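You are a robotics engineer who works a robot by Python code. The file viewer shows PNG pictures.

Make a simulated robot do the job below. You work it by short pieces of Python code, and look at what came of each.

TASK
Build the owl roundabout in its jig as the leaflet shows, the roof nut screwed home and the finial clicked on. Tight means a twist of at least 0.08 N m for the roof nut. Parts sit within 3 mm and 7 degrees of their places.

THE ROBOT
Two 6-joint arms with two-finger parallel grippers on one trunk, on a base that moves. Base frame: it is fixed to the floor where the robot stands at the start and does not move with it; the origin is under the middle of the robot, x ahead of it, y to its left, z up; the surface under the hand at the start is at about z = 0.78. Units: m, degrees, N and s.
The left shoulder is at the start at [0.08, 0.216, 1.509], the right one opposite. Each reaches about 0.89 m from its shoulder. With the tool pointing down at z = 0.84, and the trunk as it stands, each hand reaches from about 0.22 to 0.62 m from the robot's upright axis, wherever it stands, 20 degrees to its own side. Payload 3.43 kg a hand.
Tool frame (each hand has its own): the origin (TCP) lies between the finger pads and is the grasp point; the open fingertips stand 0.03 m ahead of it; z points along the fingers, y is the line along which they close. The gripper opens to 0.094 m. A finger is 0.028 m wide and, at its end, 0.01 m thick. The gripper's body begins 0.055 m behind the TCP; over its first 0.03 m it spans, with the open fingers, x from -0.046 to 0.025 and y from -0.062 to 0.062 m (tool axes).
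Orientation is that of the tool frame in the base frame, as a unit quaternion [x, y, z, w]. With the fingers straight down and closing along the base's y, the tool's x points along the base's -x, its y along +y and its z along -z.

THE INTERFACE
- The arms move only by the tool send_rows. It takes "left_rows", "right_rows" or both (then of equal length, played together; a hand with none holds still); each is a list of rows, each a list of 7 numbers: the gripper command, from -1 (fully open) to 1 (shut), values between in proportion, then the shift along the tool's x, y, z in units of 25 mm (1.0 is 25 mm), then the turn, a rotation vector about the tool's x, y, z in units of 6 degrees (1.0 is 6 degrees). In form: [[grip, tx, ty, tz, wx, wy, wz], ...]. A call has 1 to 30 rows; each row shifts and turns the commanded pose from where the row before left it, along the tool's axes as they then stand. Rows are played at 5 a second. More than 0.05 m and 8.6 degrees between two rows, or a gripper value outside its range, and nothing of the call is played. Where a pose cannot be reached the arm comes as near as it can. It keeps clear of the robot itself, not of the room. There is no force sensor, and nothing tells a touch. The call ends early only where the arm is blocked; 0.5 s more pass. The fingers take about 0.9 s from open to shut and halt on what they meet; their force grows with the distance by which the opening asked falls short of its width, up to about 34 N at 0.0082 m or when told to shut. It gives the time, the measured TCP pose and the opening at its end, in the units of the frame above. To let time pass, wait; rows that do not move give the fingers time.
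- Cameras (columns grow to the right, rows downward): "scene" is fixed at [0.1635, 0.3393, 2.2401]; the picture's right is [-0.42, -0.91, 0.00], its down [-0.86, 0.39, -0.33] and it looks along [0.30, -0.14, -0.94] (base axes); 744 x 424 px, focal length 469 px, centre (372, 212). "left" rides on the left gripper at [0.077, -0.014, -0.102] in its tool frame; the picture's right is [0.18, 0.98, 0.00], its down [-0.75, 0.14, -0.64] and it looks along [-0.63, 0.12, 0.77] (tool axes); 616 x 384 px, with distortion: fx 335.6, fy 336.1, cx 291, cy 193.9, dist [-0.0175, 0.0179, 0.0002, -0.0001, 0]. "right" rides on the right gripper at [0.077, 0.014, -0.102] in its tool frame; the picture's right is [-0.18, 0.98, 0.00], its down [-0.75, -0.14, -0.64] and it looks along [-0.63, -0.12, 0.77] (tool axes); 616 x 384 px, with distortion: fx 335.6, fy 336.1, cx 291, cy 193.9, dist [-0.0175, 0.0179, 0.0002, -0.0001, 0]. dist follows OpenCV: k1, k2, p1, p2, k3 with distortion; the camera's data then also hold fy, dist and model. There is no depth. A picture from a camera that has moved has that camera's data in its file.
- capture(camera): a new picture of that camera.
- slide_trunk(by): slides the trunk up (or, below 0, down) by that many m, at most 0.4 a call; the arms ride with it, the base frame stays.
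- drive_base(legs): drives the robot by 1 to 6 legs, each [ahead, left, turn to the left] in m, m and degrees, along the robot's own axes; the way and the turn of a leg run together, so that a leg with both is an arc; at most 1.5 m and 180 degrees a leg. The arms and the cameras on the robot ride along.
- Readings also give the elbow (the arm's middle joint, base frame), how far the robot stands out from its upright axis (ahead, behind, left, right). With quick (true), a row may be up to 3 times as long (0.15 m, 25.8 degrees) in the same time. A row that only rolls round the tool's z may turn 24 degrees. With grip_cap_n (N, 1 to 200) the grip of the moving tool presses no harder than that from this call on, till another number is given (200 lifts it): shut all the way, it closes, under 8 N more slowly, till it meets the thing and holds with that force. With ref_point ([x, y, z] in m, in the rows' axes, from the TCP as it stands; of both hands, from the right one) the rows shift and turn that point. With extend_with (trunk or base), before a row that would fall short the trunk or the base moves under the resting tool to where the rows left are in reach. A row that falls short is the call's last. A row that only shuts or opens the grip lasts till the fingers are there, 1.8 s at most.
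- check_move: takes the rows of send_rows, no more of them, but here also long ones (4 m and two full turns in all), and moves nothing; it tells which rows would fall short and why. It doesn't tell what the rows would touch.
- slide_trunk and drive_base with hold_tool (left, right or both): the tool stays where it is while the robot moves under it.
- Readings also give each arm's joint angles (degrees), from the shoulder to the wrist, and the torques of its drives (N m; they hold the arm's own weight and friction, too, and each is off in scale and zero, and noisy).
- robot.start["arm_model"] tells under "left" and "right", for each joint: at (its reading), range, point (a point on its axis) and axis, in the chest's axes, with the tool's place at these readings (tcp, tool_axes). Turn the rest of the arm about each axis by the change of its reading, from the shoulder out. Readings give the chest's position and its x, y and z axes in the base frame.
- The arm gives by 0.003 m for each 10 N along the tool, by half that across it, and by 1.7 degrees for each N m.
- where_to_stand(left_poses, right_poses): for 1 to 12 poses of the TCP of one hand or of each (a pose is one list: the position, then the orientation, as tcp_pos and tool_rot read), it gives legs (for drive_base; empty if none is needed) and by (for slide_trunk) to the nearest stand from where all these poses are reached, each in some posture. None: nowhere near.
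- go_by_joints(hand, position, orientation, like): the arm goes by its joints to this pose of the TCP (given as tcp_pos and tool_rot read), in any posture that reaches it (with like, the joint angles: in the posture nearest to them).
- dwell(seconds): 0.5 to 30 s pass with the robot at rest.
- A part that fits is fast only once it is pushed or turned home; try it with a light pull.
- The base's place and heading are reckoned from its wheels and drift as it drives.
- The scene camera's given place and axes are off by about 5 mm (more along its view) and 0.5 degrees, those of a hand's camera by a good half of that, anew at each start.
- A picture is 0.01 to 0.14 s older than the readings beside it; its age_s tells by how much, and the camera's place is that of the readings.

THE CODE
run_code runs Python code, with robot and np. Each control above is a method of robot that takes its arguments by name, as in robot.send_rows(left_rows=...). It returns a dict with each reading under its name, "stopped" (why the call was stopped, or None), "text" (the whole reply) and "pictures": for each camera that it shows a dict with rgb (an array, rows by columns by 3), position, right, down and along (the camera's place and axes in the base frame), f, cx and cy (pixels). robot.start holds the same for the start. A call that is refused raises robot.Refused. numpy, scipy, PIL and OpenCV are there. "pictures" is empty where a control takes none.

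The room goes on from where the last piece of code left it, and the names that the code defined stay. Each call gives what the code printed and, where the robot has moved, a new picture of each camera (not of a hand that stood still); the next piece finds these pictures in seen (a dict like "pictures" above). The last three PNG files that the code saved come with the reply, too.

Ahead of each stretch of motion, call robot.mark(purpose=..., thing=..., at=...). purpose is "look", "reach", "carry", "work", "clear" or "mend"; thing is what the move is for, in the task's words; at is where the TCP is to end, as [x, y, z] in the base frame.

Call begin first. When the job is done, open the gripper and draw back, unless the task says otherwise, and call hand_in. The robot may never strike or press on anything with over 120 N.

Request:
begin()

```text
The code runs in /workdir/runs/start0.
t: 0.0
left_tcp_pos: [0.4789, 0.4221, 1.0685]
left_tool_rot: [0.0, 1.0, 0.0, 0.0]
left_opening: 0.0937
left_joint angles: [27.3, 17.6, 0.0, 97.3, 0.0, -114.9, -27.3]
left_joint torques: [1.27, 15.28, -1.55, 6.08, -0.07, -0.15, -0.17]
left_elbow: [0.2107, 0.2828, 1.1729]
right_tcp_pos: [0.5448, -0.1179, 1.0254]
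right_tool_rot: [0.0, 1.0, 0.0, 0.0]
right_opening: 0.094
right_joint angles: [-11.9, 20.0, 0.0, 85.7, 0.0, -105.7, 11.9]
right_joint torques: [-1.28, 15.31, -0.82, 6.88, 0.02, 0.09, -0.07]
right_elbow: [0.2376, -0.1837, 1.1823]
trunk travel left (down, up): [-0.84, 0.0]
robot x, y, heading: [0.0015, 0.002, 0.0]
stands out: [0.591, 0.332, 0.484, 0.304]
chest position: [0.0, 0.001, 1.5084]
chest axes: [[1.0, 0.0, -0.0002], [0.0, 1.0, -0.0001], [0.0002, 0.0001, 1.0]]
at 0 s; pictures: scene, right, left
```

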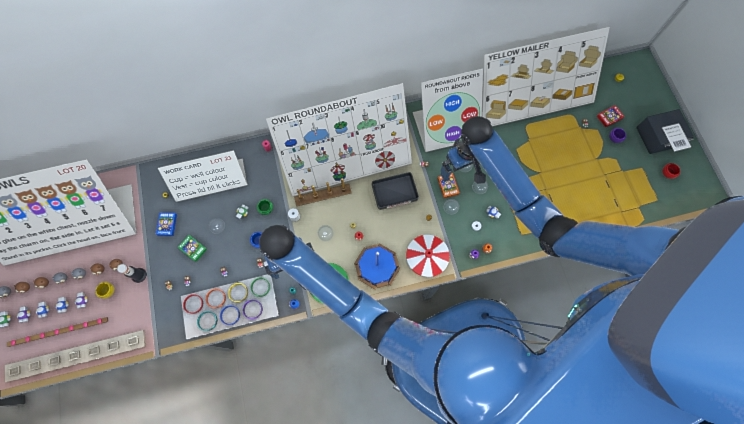

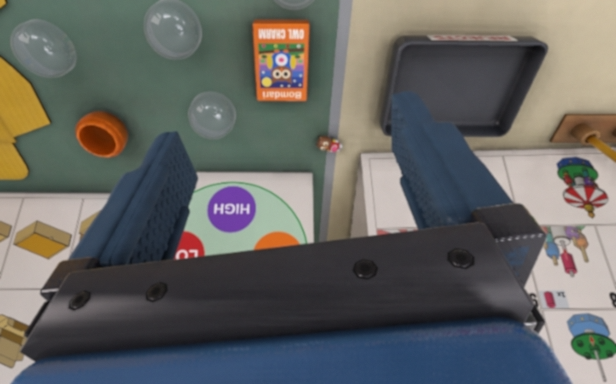

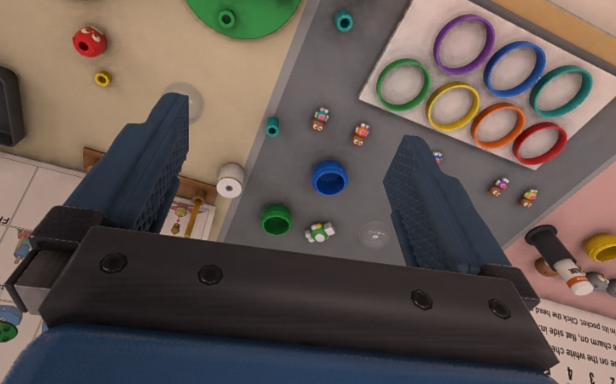

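```python
from PIL import Image
import cv2, os
print(robot.start.keys())
P=robot.start['pictures']
for k,v in P.items():
    print(k,{a:(b if a!='rgb' else b.shape) for a,b in v.items()})
print(robot.start['arm_model'])
print(robot.start['text'])
def crop(img,box,s,name):
    x0,y0,x1,y1=box
    im=cv2.resize(img[y0:y1,x0:x1],None,fx=s,fy=s,interpolation=cv2.INTER_CUBIC)
    Image.fromarray(im).save(name)
sc=P['scene']['rgb']
crop(sc,(260,75,420,200),7,'a.png')
crop(sc,(270,160,470,320),6,'b.png')
crop(sc,(410,55,520,165),8,'c.png')
```

```text
dict_keys(['stopped', 'text', 't', 'left_tcp_pos', 'left_tool_rot', 'left_opening', 'left_joint angles', 'left_joint torques', 'left_elbow', 'right_tcp_pos', 'right_tool_rot', 'right_opening', 'right_joint angles', 'right_joint torques', 'right_elbow', 'trunk travel left (down, up)', 'robot x, y, heading', 'stands out', 'chest position', 'chest axes', 'pictures', 'arm_model'])
scene {'position': array([0.1635, 0.3393, 2.2401]), 'right': array([-0.416 , -0.9094,  0.    ]), 'down': array([-0.8585,  0.3927, -0.3296]), 'along': array([ 0.2998, -0.1371, -0.9441]), 'f': 469.3, 'cx': 372.0, 'cy': 212.0, 'age_s': 0.121, 'rgb': (424, 744, 3)}
right {'position': array([ 0.4671, -0.1042,  1.1265]), 'right': array([ 1.845e-01,  9.828e-01, -1.000e-04]), 'down': array([ 0.7532, -0.1414,  0.6424]), 'along': array([ 0.6314, -0.1186, -0.7664]), 'f': 335.6, 'cx': 291.0, 'cy': 193.9, 'fy': 336.1, 'dist': array([-0.0175,  0.0179,  0.0002, -0.0001,  0.    ]), 'model': 'radial', 'age_s': 0.109, 'rgb': (384, 616, 3)}
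left {'position': array([0.4016, 0.406 , 1.17  ]), 'right': array([-1.846e-01,  9.828e-01,  4.000e-04]), 'down': array([0.7542, 0.1414, 0.6413]), 'along': array([ 0.6301,  0.1186, -0.7674]), 'f': 335.6, 'cx': 291.0, 'cy': 193.9, 'fy': 336.1, 'dist': array([-0.0175,  0.0179,  0.0002, -0.0001,  0.    ]), 'model': 'radial', 'age_s': 0.102, 'rgb': (384, 616, 3)}
{'left': {'at': [27.34, 17.62, 0.0, 97.27, 0.0, -114.9, -27.34], 'range': [[-107.0, 107.0], [-66.0, 124.0], [0.0, 0.0], [2.0, 147.0], [-164.0, 164.0], [-115.0, 115.0], [-172.0, 172.0]], 'point': [[0.0796, 0.2155, 0.1021], [0.0796, 0.2155, 0.0002], [0.1089, 0.2307, -0.1034], [0.2085, 0.2822, -0.334], [0.3042, 0.3316, -0.3247], [0.4782, 0.4216, -0.2338], [0.4782, 0.4216, -0.3038]], 'axis': [[-0.0002, -0.0001, 1.0], [0.4593, -0.8883, 0.0001], [0.0, 0.0, 0.0], [0.4593, -0.8883, 0.0001], [-0.8057, -0.4166, -0.4211], [0.4593, -0.8883, 0.0], [-0.0002, -0.0001, 1.0]], 'slides': [False, False, False, False, False, False, False], 'tcp': [0.4782, 0.4216, -0.4388], 'tool_axes': [[-1.0, 0.0, -0.0002], [0.0, 1.0, 0.0001], [0.0002, 0.0001, -1.0]]}, 'right': {'at': [-11.91, 20.03, 0.0, 85.66, 0.0, -105.67, 11.9], 'range': [[-107.0, 107.0], [-66.0, 124.0], [0.0, 0.0], [2.0, 147.0], [-164.0, 164.0], [-115.0, 115.0], [-172.0, 172.0]], 'point': [[0.0796, -0.2157, 0.1021], [0.0796, -0.2157, 0.0002], [0.1161, -0.208, -0.1019], [0.2352, -0.1829, -0.3276], [0.3407, -0.1607, -0.3357], [0.5441, -0.1178, -0.2773], [0.5441, -0.1178, -0.3473]], 'axis': [[0.0002, 0.0001, -1.0], [0.2063, -0.9785, 0.0], [0.0, 0.0, 0.0], [0.2063, -0.9785, 0.0], [0.942, 0.1986, 0.2705], [0.2063, -0.9785, 0.0], [0.0004, 0.0, -1.0]], 'slides': [False, False, False, False, False, False, False], 'tcp': [0.5442, -0.1178, -0.4823], 'tool_axes': [[-1.0, -0.0001, -0.0004], [-0.0001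, 1.0, 0.0], [0.0004, 0.0, -1.0]]}}
t: 0.0
left_tcp_pos: [0.4789, 0.4221, 1.0685]
left_tool_rot: [0.0, 1.0, 0.0, 0.0]
left_opening: 0.0937
left_joint angles: [27.3, 17.6, 0.0, 97.3, 0.0, -114.9, -27.3]
left_joint torques: [1.27, 15.28, -1.55, 6.08, -0.07, -0.15, -0.17]
left_elbow: [0.2107, 0.2828, 1.1729]
right_tcp_pos: [0.5448, -0.1179, 1.0254]
right_tool_rot: [0.0, 1.0, 0.0, 0.0]
right_opening: 0.094
right_joint angles: [-11.9, 20.0, 0.0, 85.7, 0.0, -105.7, 11.9]
right_joint torques: [-1.28, 15.31, -0.82, 6.88, 0.02, 0.09, -0.07]
right_elbow: [0.2376, -0.1837, 1.1823]
trunk travel left (down, up): [-0.84, 0.0]
robot x, y, heading: [0.0015, 0.002, 0.0]
stands out: [0.591, 0.332, 0.484, 0.304]
chest position: [0.0, 0.001, 1.5084]
chest axes: [[1.0, 0.0, -0.0002], [0.0, 1.0, -0.0001], [0.0002, 0.0001, 1.0]]
at 0 s; pictures: a.png, b.png, c.png
```

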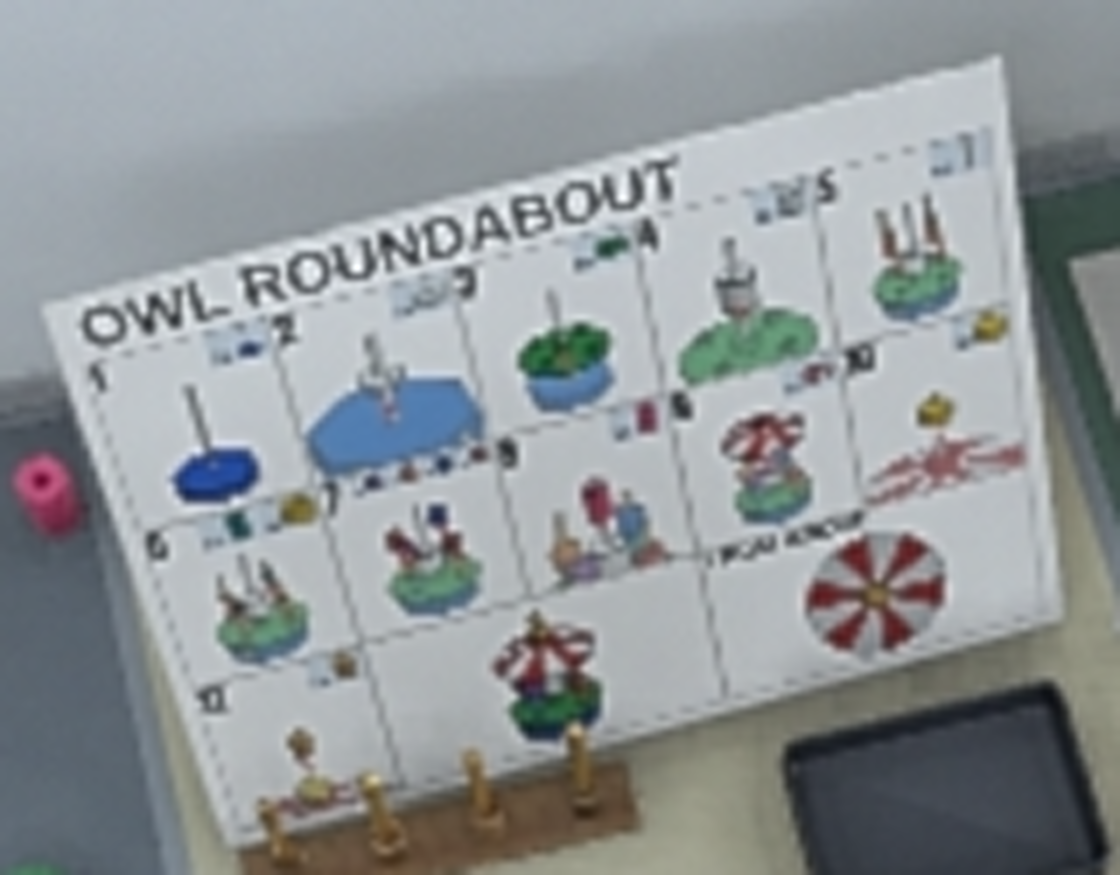

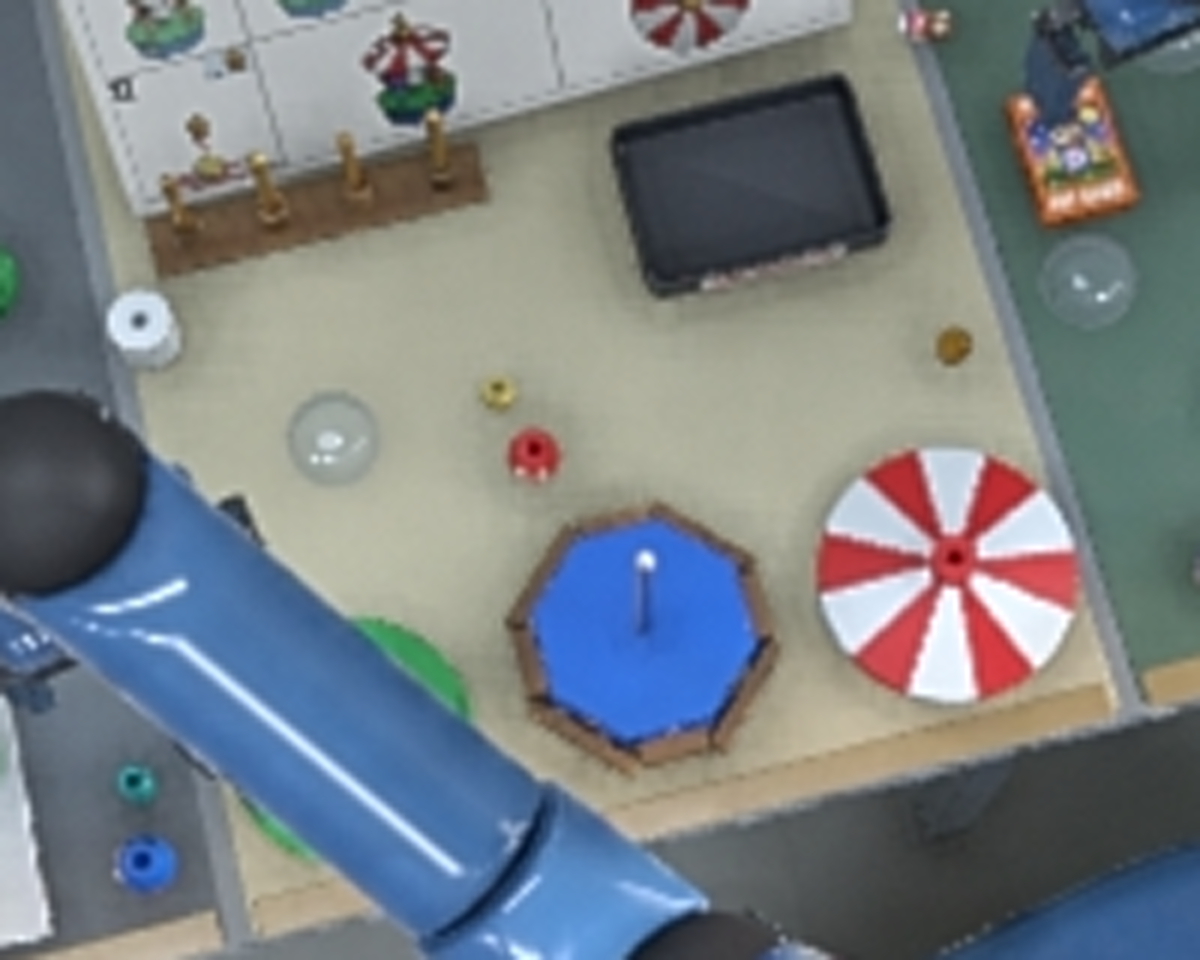

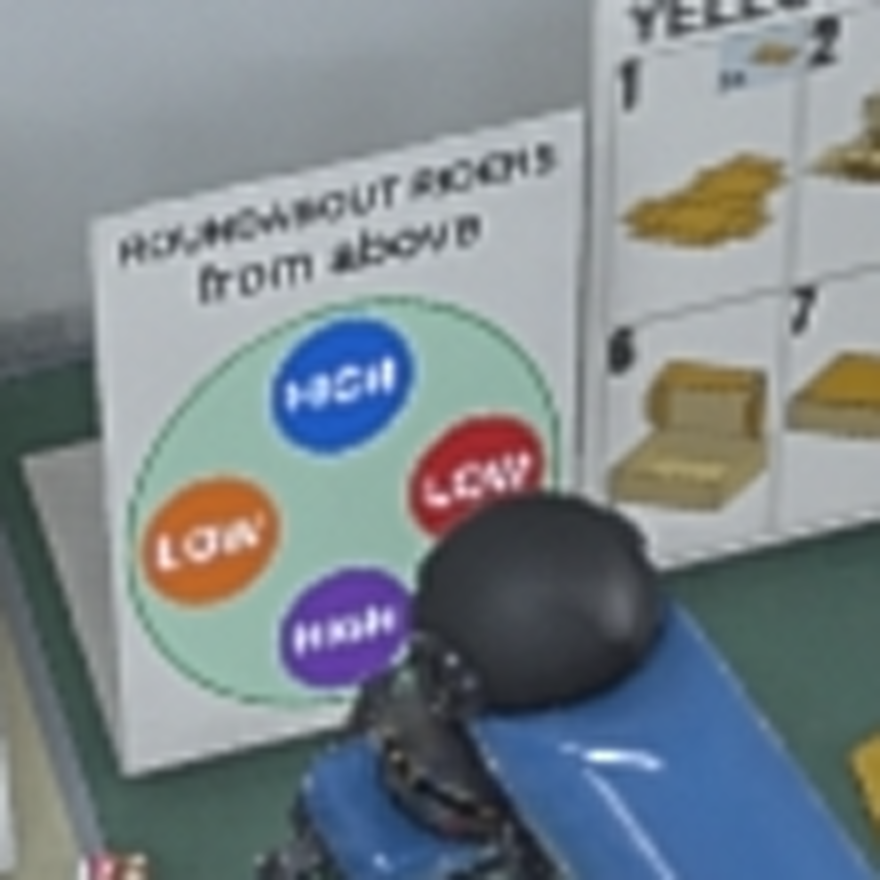

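```python
from scipy.spatial.transform import Rotation as Rot
def camR(c): return np.array([c['right'],c['down'],c['along']],float)
def Kd(c):
    K=np.array([[c['f'],0,c['cx']],[0,c.get('fy',c['f']),c['cy']],[0,0,1.]])
    d=np.array(c.get('dist',np.zeros(5)),float)
    return K,d
def proj(c,X):
    X=np.atleast_2d(np.array(X,float)); K,d=Kd(c)
    Xc=(X-c['position'])@camR(c).T
    x=Xc[:,0]/Xc[:,2]; y=Xc[:,1]/Xc[:,2]; r2=x*x+y*y
    k=1+d[0]*r2+d[1]*r2*r2
    xd=x*k+2*d[2]*x*y+d[3]*(r2+2*x*x); yd=y*k+d[2]*(r2+2*y*y)+2*d[3]*x*y
    return np.c_[K[0,0]*xd+K[0,2],K[1,1]*yd+K[1,2]]
def ray(c,u,v):
    K,d=Kd(c)
    p=cv2.undistortPoints(np.array([[[u,v]]],float),K,d)[0,0]
    r=camR(c).T@np.array([p[0],p[1],1]); return r/np.linalg.norm(r)
def onz(c,u,v,z):
    r=ray(c,u,v); return c['position']+r*(z-c['position'][2])/r[2]
def tri(obs):
    A=np.zeros((3,3));b=np.zeros(3)
    for c,u,v in obs:
        r=ray(c,u,v);M=np.eye(3)-np.outer(r,r);A+=M;b+=M@c['position']
    X=np.linalg.solve(A,b)
    return X,[np.round(proj(c,X)[0]-[u,v],1) for c,u,v in obs]
def ortho(c,z,xr,yr,res,name=None,grid=0.05):
    xs=np.arange(xr[1],xr[0],-res); ys=np.arange(yr[1],yr[0],-res)
    Y,X=np.meshgrid(ys,xs)
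    uv=proj(c,np.c_[X.ravel(),Y.ravel(),np.full(X.size,z)])
    im=cv2.remap(c['rgb'],uv[:,0].reshape(X.shape).astype('f4'),uv[:,1].reshape(X.shape).astype('f4'),cv2.INTER_CUBIC)
    if grid:
        for x in np.arange(np.ceil(xr[0]/grid)*grid,xr[1],grid):
            r=int(round((xr[1]-x)/res)); cv2.line(im,(0,r),(12,r),(255,255,0),1); cv2.putText(im,'%.2f'%x,(14,r+4),0,0.4,(255,255,0),1)
            for y in np.arange(np.ceil(yr[0]/grid)*grid,yr[1],grid):
                cc=int(round((yr[1]-y)/res)); cv2.drawMarker(im,(cc,r),(255,255,0),0,5,1)
        for y in np.arange(np.ceil(yr[0]/grid)*grid,yr[1],grid):
            cc=int(round((yr[1]-y)/res)); cv2.putText(im,'%.2f'%y,(cc-16,12),0,0.4,(255,255,0),1)
    if name: Image.fromarray(im).save(name)
    return im
S0=P['scene'];L0=P['left'];R0=P['right']
ortho(S0,0.78,(0.2,0.95),(-0.45,0.75),0.0008,'a.png')
crop(L0['rgb'],(0,0,400,300),3.5,'b.png')
crop(R0['rgb'][::-1,::-1].copy(),(0,0,616,384),2.4,'c.png')
```

```text
at 0 s; pictures: a.png, b.png, c.png
```

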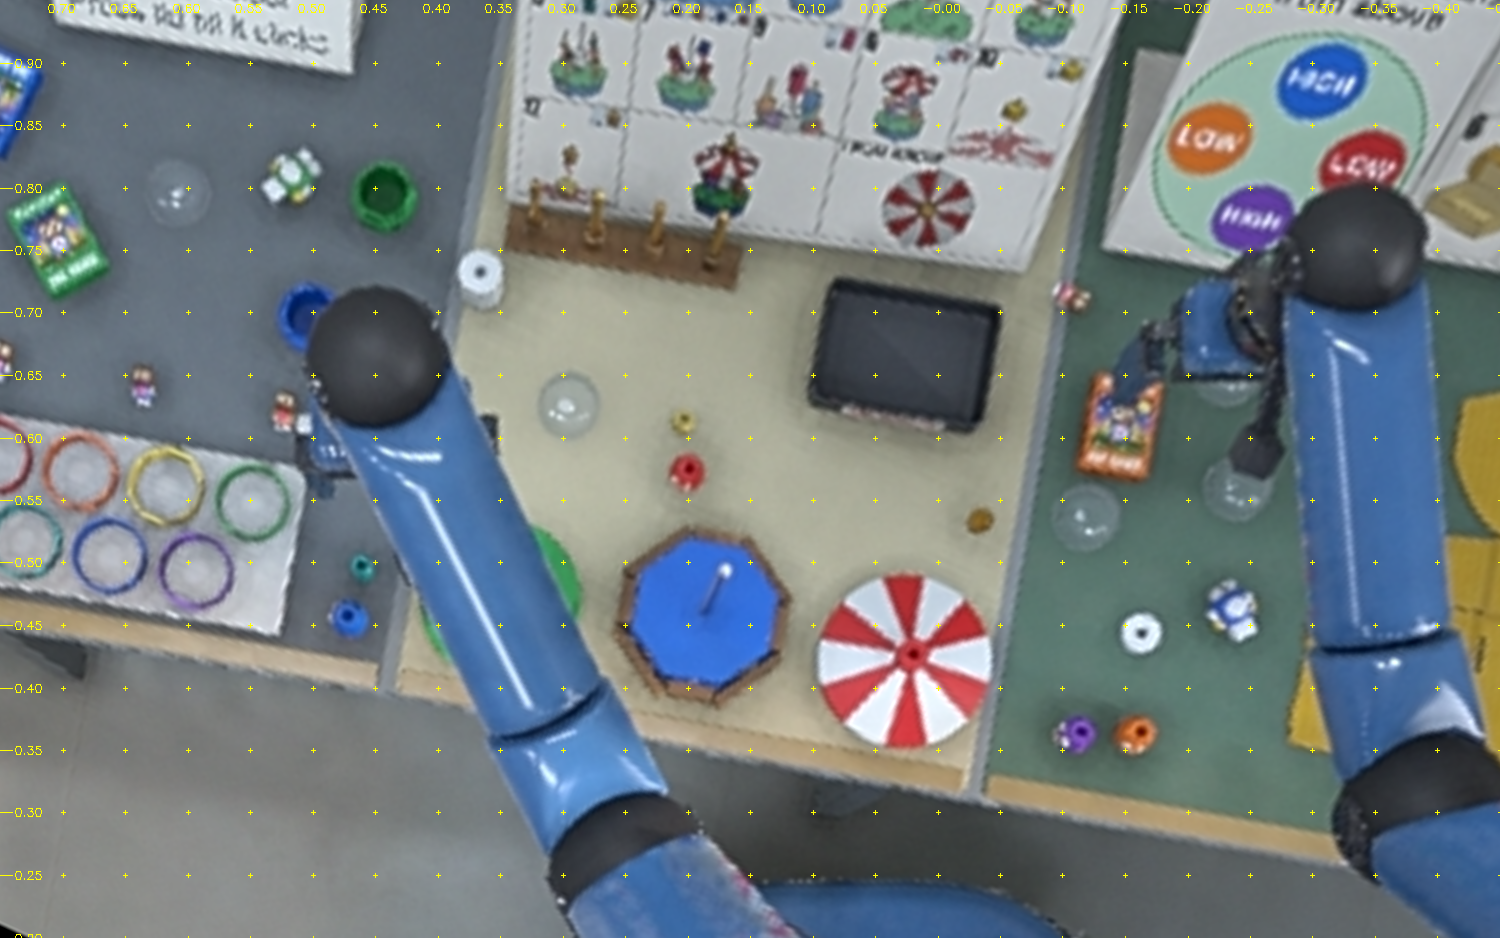

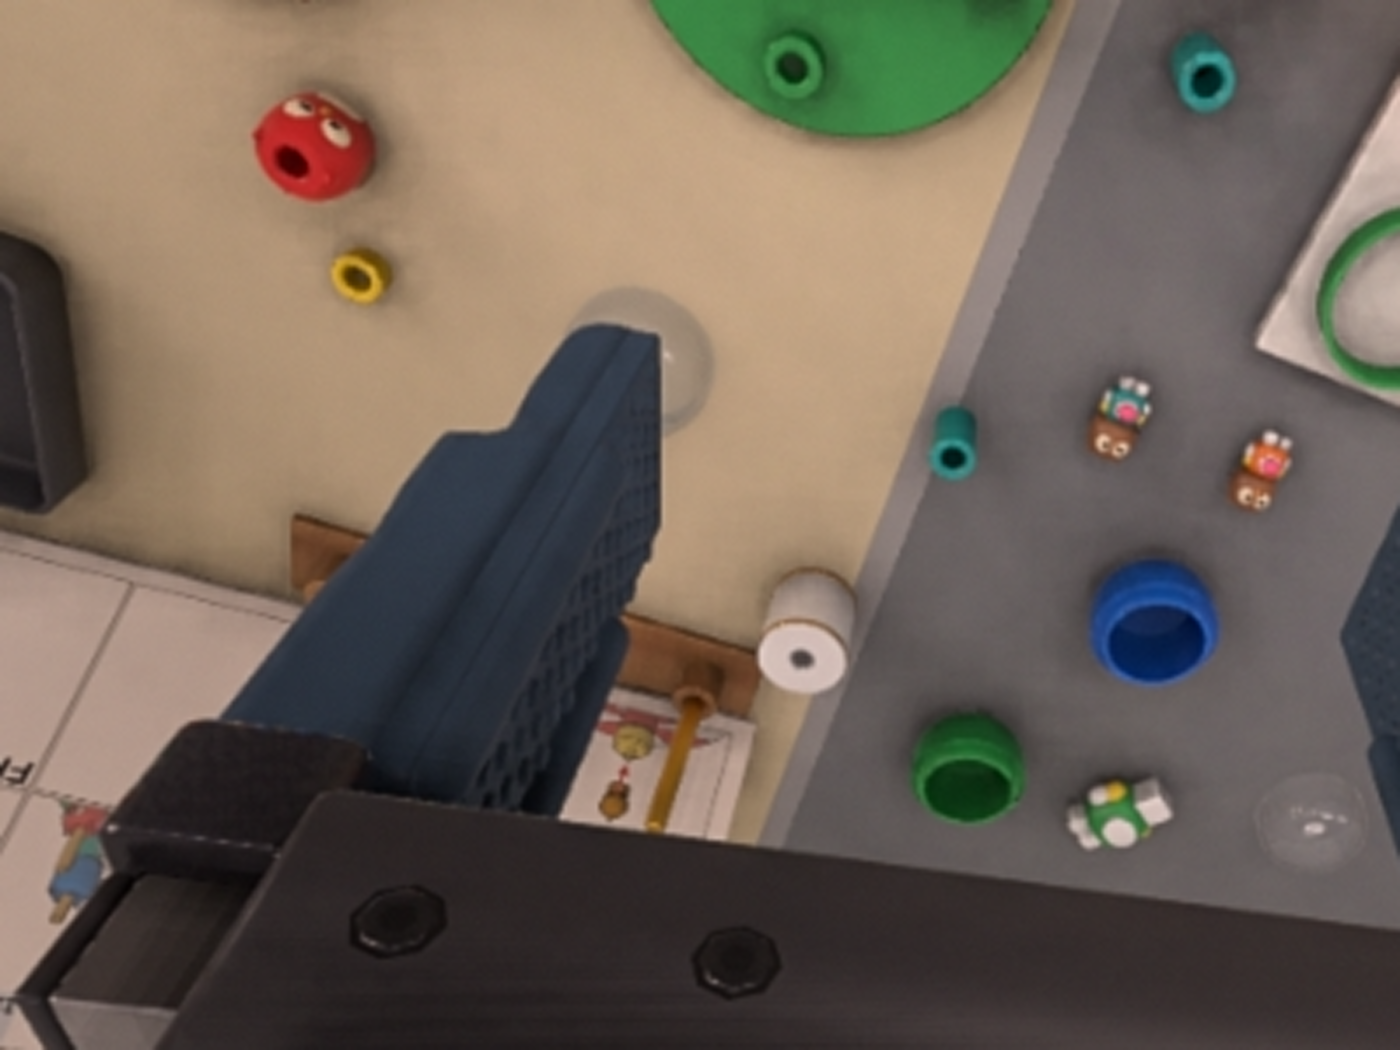

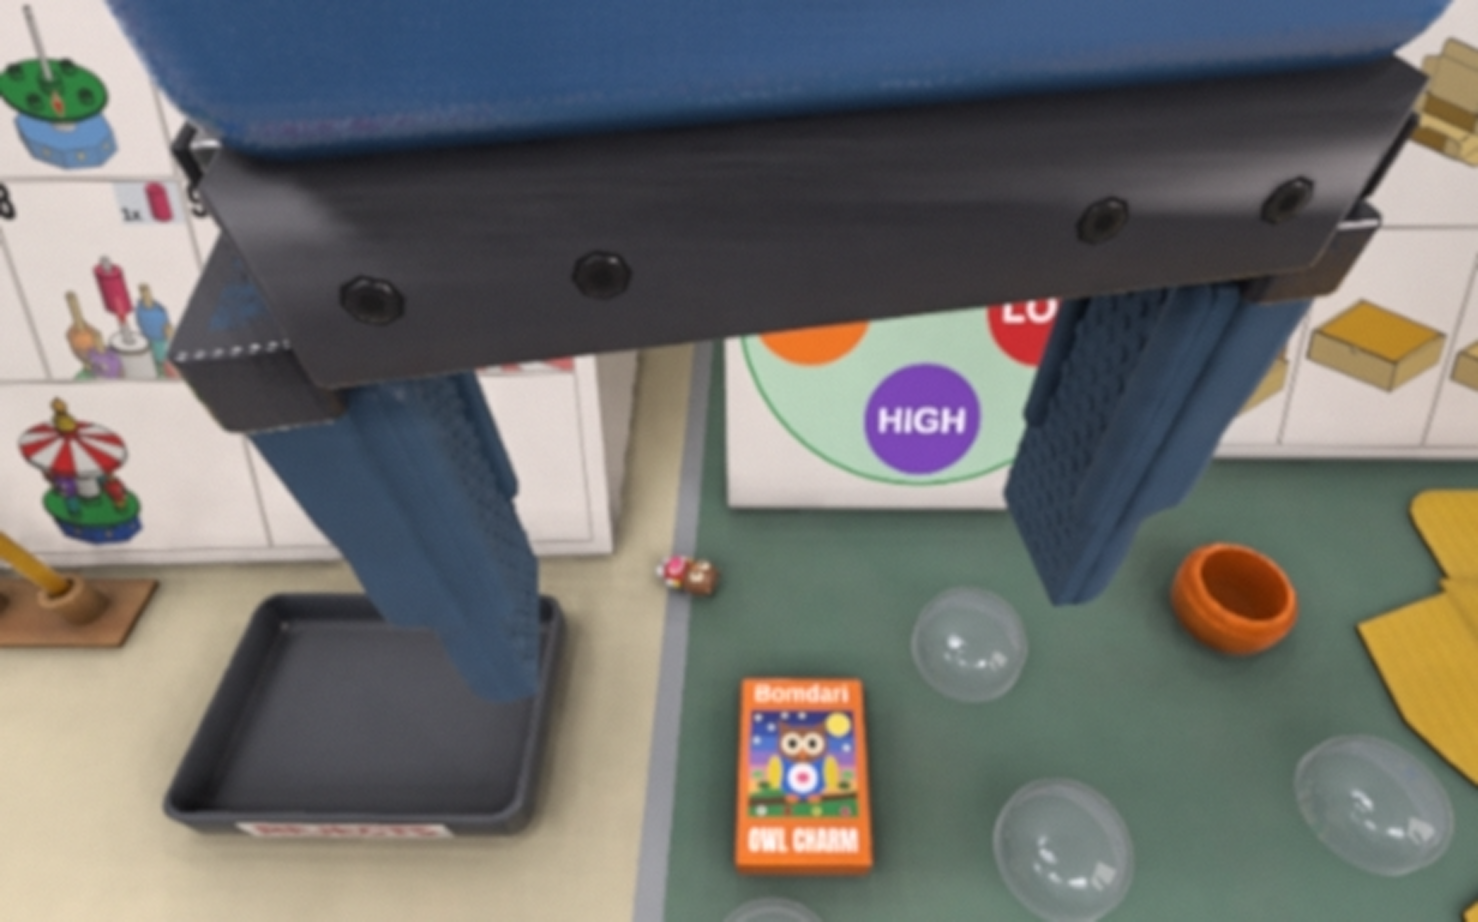

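```python
ortho(S0,0.78,(0.2,1.25),(0.2,1.4),0.0009,'a.png',grid=0.1)
ortho(S0,0.78,(0.0,1.05),(-1.1,0.1),0.0009,'b.png',grid=0.1)
for n,(u,v) in dict(y1=(165,194),pink=(266,146),nut=(620,77),fin=(429,217),y2=(353,225),wash=(477,226)).items():
    print(n,onz(S0,u,v,0.79))
```

```text
y1 [0.96715155 0.72687999 0.79      ]
pink [0.99454862 0.3604233  0.79      ]
nut [ 0.72170169 -0.90820956  0.79      ]
fin [ 0.53095886 -0.03312071  0.79      ]
y2 [0.60901427 0.20329419 0.79      ]
wash [ 0.43881765 -0.16059725  0.79      ]
at 0 s; pictures: a.png, b.png
```

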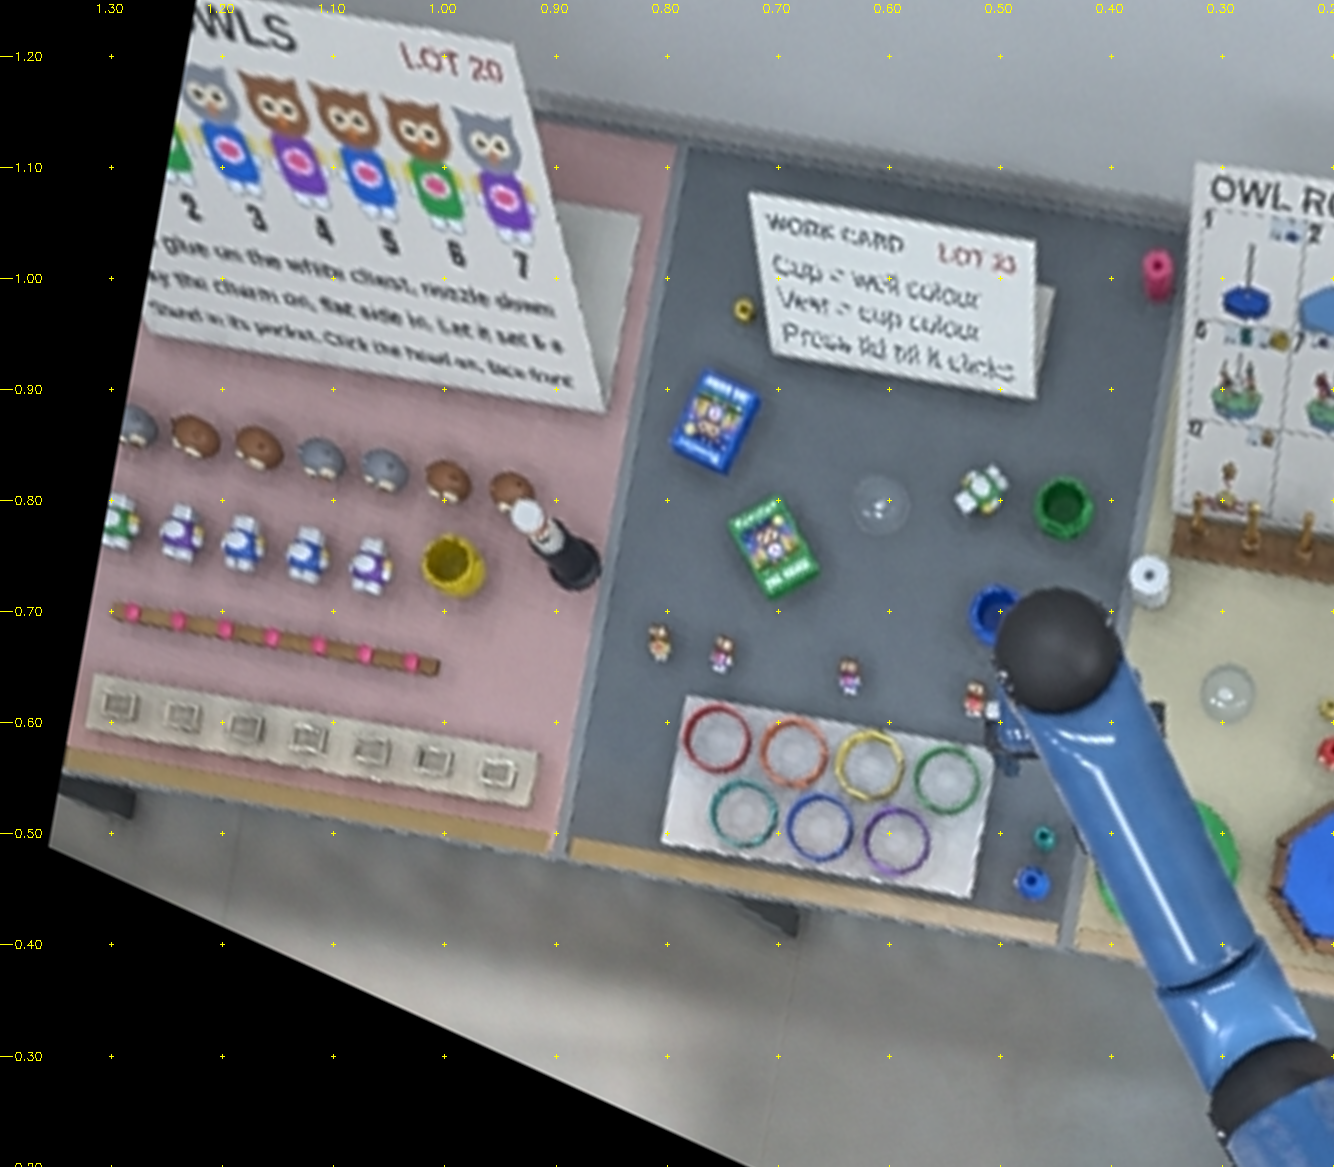

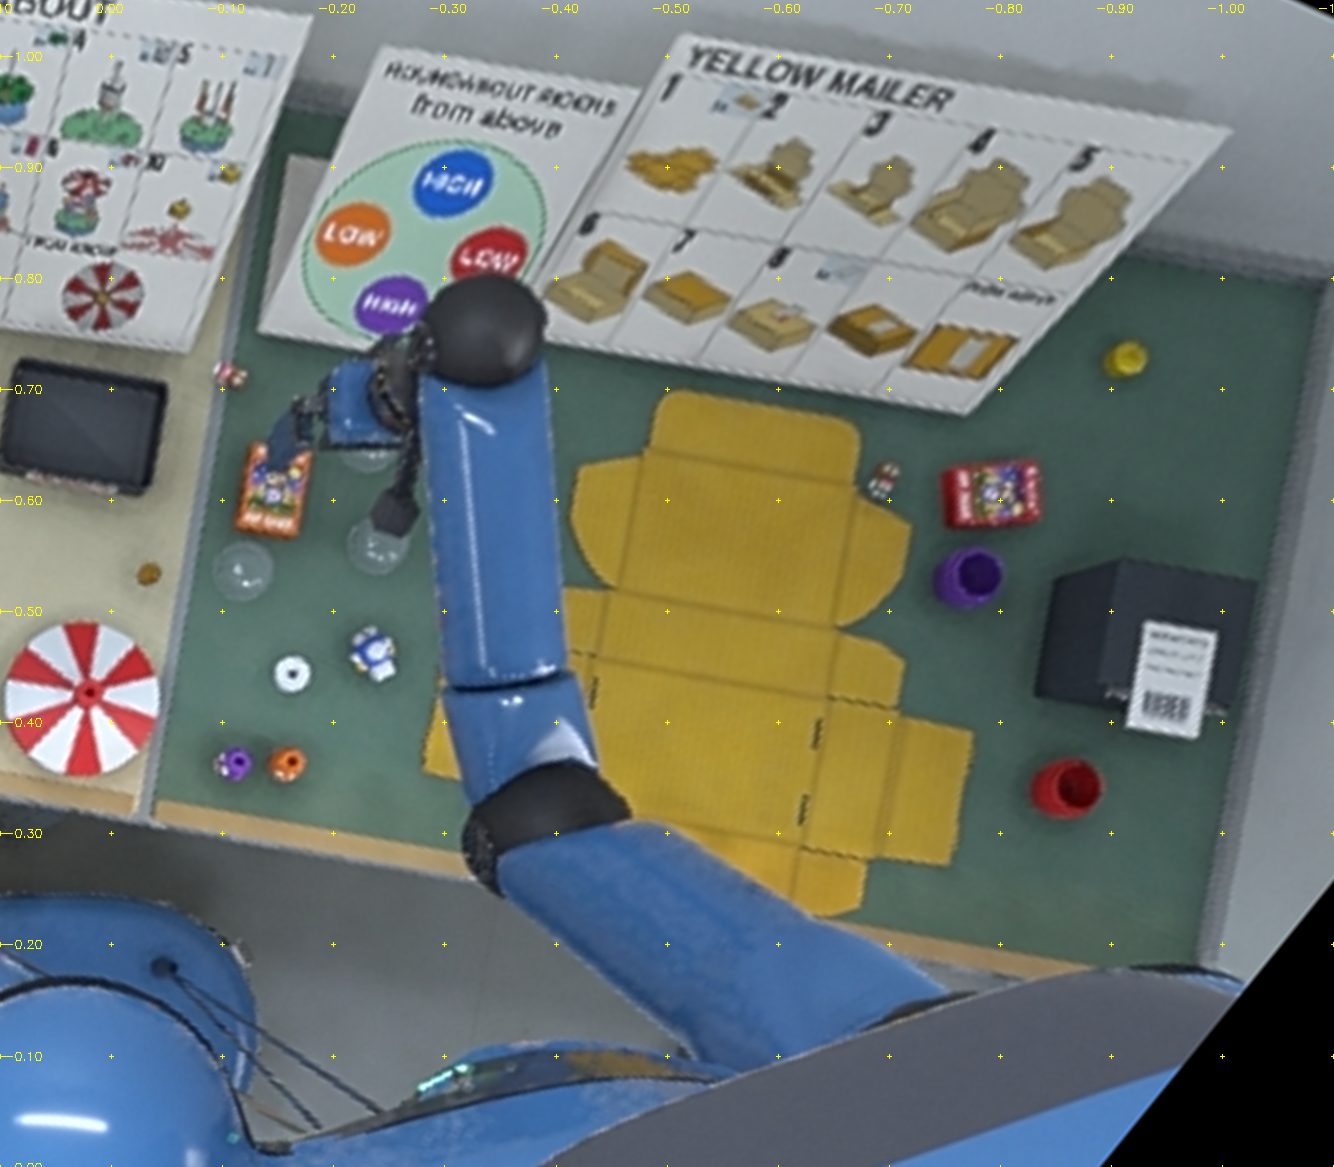

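```python
crop(sc,(360,180,744,424),4,'a.png')
AM=robot.start['arm_model']
from scipy.optimize import least_squares
def fk(hand,q,chest=np.array([0,0.001,1.5084]),CR=np.eye(3),full=False):
    m=AM[hand]; T=np.eye(4); pts=[]
    for i in range(7):
        p=np.array(m['point'][i]); pts.append((T@np.r_[p,1])[:3])
        a=np.array(m['axis'][i])
        if np.linalg.norm(a)<.5: continue
        R=Rot.from_rotvec(a/np.linalg.norm(a)*np.radians(q[i]-m['at'][i])).as_matrix()
        A=np.eye(4);A[:3,:3]=R;A[:3,3]=p-R@p;T=T@A
    pos=(T@np.r_[m['tcp'],1])[:3]; R=T[:3,:3]@np.array(m['tool_axes']).T
    if full: return chest+CR@pos,CR@R,[chest+CR@p for p in pts]
    return chest+CR@pos,CR@R
IDX=[0,1,3,4,5,6]
def ik(hand,pos,R,q0,chest=np.array([0,0.001,1.5084]),CR=np.eye(3)):
    rg=np.array(AM[hand]['range'])[IDX]
    def f(x):
        q=np.zeros(7);q[IDX]=x
        p,Rr=fk(hand,q,chest,CR)
        return np.r_[(p-pos)*1000,Rot.from_matrix(Rr@R.T).as_rotvec()*200]
    x0=np.clip(np.array(q0,float)[IDX],rg[:,0]+.01,rg[:,1]-.01)
    s=least_squares(f,x0,bounds=(rg[:,0],rg[:,1]),max_nfev=60)
    q=np.zeros(7);q[IDX]=s.x
    return q,np.linalg.norm(s.fun)
def ori(psi,th):
    # psi: azimuth of the camera side (tool x); th>0: fingers lean towards psi (camera on top)
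    p,t=np.radians([psi,th])
    z=np.array([np.sin(t)*np.cos(p),np.sin(t)*np.sin(p),-np.cos(t)])
    x=np.array([np.cos(t)*np.cos(p),np.cos(t)*np.sin(p),np.sin(t)])
    return np.c_[x,np.cross(z,x),z]
np.set_printoptions(precision=4,suppress=True,linewidth=160)
st=robot.start
for h in('left','right'):
    print(fk(h,st[h+'_joint angles']))
print(ori(180,0))
# leaflet corners
for n,(u,v) in dict(bl=(292.5,196),br=(411.5,163.5)).items(): print(n,onz(S0,u,v,0.78))
print(tri([(S0,411.5,163.5),(R0,615-611/2.4,383-553/2.4)]))
print(tri([(S0,358.9,234.6),(L0,292/3.5,160/3.5)]))
print(tri([(S0,293.1,213.1),(L0,802/3.5,658/3.5)]))
print(tri([(S0,352.7,224.7),(L0,358/3.5,278/3.5)]))
print(tri([(S0,292.3,290.3),(L0,1206/3.5,81/3.5)]))
print(tri([(S0,297.5,189.5),(L0,655/3.5,826/3.5)]))
for pose in ([0.967,0.727,0.81],[0.99,0.36,0.83]):
    print(robot.where_to_stand(left_poses=[pose+[0,1,0,0]])['text'])
print(robot.where_to_stand(right_poses=[[0.72,-0.908,0.81,0,1,0,0]])['text'])
```

```text
(array([0.4783, 0.4223, 1.0696]), array([[-1.    , -0.    ,  0.0004],
       [ 0.    ,  1.    ,  0.0002],
       [-0.0004,  0.0002, -1.    ]]))
(array([ 0.544 , -0.1169,  1.0261]), array([[-1.    ,  0.0001,  0.0001],
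       [ 0.0001,  1.    , -0.0001],
       [-0.0001, -0.0001, -1.    ]]))
[[-1.  0. -0.]
 [ 0.  1.  0.]
 [ 0.  0. -1.]]
bl [0.7889 0.3449 0.78  ]
br [ 0.7307 -0.0686  0.78  ]
(array([ 0.7269, -0.0658,  0.763 ]), [array([-0.7,  3.3]), array([-3.8,  8.2])])
(array([0.5684, 0.195 , 0.7677]), [array([1.7, 2.2]), array([2.7, 8.7])])
(array([0.7381, 0.3688, 0.7662]), [array([-1.1,  0.1]), array([-2.2, -0.9])])
(array([0.6186, 0.1958, 0.7374]), [array([1.8, 1.7]), array([2.8, 6.3])])
(array([0.4427, 0.4415, 0.9889]), [array([1.3, 1.6]), array([ 0.3, 12. ])])
(array([0.7788, 0.3233, 0.8379]), [array([-0.5,  0. ]), array([-1. , -0.5])])
legs: [[0.225, 0.6, 0.0], [0.0, 0.0, -60.0]]
by: -0.3
legs: None
by: None
legs: [[0.0, -0.6, 0.0], [0.0, 0.0, 30.0]]
by: -0.3
at 0 s; pictures: scene, a.png
```

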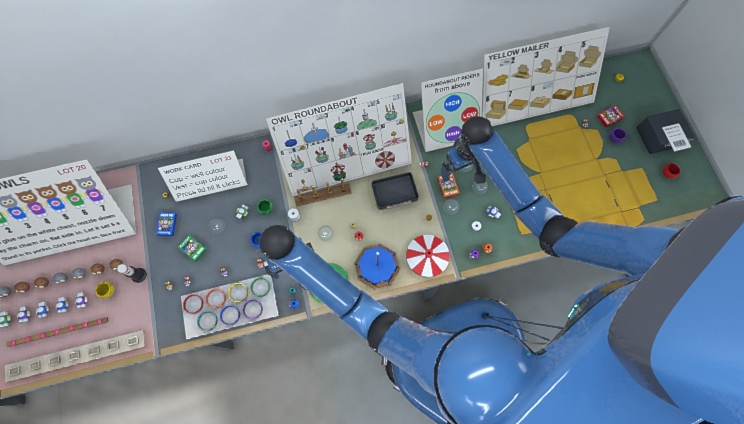

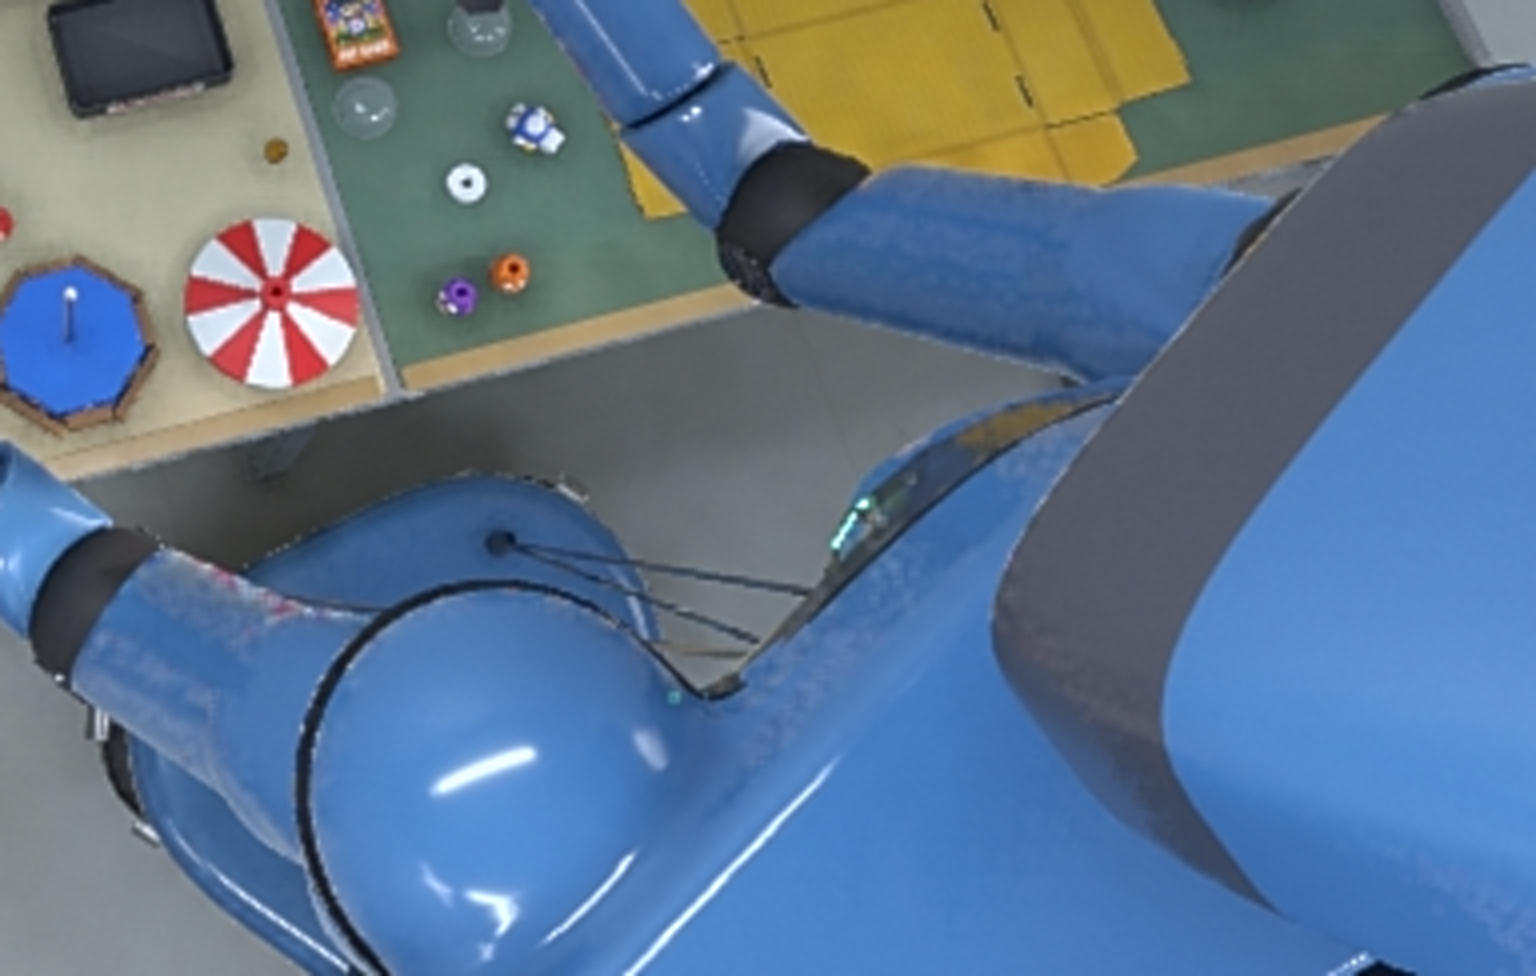

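```python
def tool(st,h): return np.array(st[h+'_tcp_pos'],float),Rot.from_quat(st[h+'_tool_rot']).as_matrix()
def side_view(c,p,R,y,name,xr=(-0.03,0.03),zr=(-0.06,0.045),res=0.0001):
    xs=np.arange(xr[0],xr[1],res); zs=np.arange(zr[0],zr[1],res)
    X,Z=np.meshgrid(xs,zs)
    W=p+np.c_[X.ravel(),np.full(X.size,y),Z.ravel()]@R.T
    uv=proj(c,W)
    im=cv2.remap(c['rgb'],uv[:,0].reshape(X.shape).astype('f4'),uv[:,1].reshape(X.shape).astype('f4'),cv2.INTER_CUBIC)
    im=np.clip((im/255.)**0.6*255,0,255).astype('u1')
    for x in np.arange(-0.03,0.031,0.01):
        for z in np.arange(-0.06,0.041,0.01):
            cv2.drawMarker(im,(int(round((x-xr[0])/res)),int(round((z-zr[0])/res))),(255,255,0) if abs(x)>1e-6 or abs(z)>1e-6 else (255,0,0),0,8,1)
    return im
pl,Rl=tool(st,'left');pr,Rr=tool(st,'right')
ims=[side_view(L0,pl,Rl,0.047,None),side_view(R0,pr,Rr,-0.047,None)]
Image.fromarray(np.hstack(ims)).save('a.png')
def ikbest(hand,pos,R,chest,CR=np.eye(3)):
    out=[]
    s=1 if hand=='left' else -1
    for q5,q6,q7 in [(0,-90,0),(0,-90,120),(0,-90,-120),(60,-90,100),(-60,-90,-100),(60,-90,-100),(-60,-90,100),(150,90,0),(-150,90,0)]:
        q,e=ik(hand,np.array(pos),R,[0,30,0,60,q5,q6,q7],chest,CR)
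        if e<0.5 and not any(np.abs(q-o).max()<2 for o in out): out.append(q)
    return out
for dz in (-0.1,-0.2):
  ch=np.array([0,0.001,1.5084+dz])
  for psi in (30,45,60,90):
    R=ori(psi,45)
    print(dz,psi,'washer',[q.round() for q in ikbest('right',np.array([0.44,-0.16,0.785])-R[:,2]*0.025,R,ch) if q[5]<0],
      'jig',[q.round() for q in ikbest('right',np.array([0.455,0.185,0.81])-R[:,2]*0.025,R,ch) if q[5]<0],
      'top',[q.round() for q in ikbest('right',np.array([0.455,0.185,0.99])-R[:,2]*0.025,R,ch) if q[5]<0])
```

```text
-0.1 30 washer [array([  7., -19.,   0.,  96.,  37., -45., 124.])] jig [array([ -54.,    8.,    0.,   74.,  -25.,  -42., -144.])] top [array([ -54.,    9.,    0.,  106.,  -17.,  -73., -157.])]
-0.1 45 washer [array([ 14., -14.,   0.,  92.,  44., -60., 104.])] jig [] top []
-0.1 60 washer [array([ 17.,  -8.,   0.,  87.,  46., -73.,  91.])] jig [array([-41.,   7.,   0.,  75.,  20., -40., 151.])] top [array([-41.,   8.,   0., 106.,  14., -71., 162.])]
-0.1 90 washer [array([ 17.,   6.,   0.,  72.,  43., -93.,  70.])] jig [array([-32.,  17.,   0.,  62.,  44., -59., 105.])] top [array([-32.,  16.,   0.,  96.,  37., -85., 128.])]
-0.2 30 washer [array([  7., -21.,   0., 116.,  29., -60., 136.])] jig [array([ -54.,    6.,    0.,   94.,  -19.,  -59., -153.])] top [array([ -54.,   16.,    0.,  116.,  -16.,  -89., -163.])]
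-0.2 45 washer [array([ 14., -16.,   0., 113.,  39., -73., 117.])] jig [] top []
-0.2 60 washer [array([ 17., -10.,   0., 107.,  44., -86., 104.])] jig [array([-41.,   6.,   0.,  95.,  15., -58., 158.])] top [array([-41.,  15.,   0., 117.,  13., -88., 166.])]
-0.2 90 washer [array([  17.,    3.,    0.,   93.,   45., -106.,   83.])] jig [array([-32.,  14.,   0.,  84.,  38., -74., 119.])] top [array([-32.,  22.,   0., 106.,  37., -98., 138.])]
at 0 s; pictures: a.png
```

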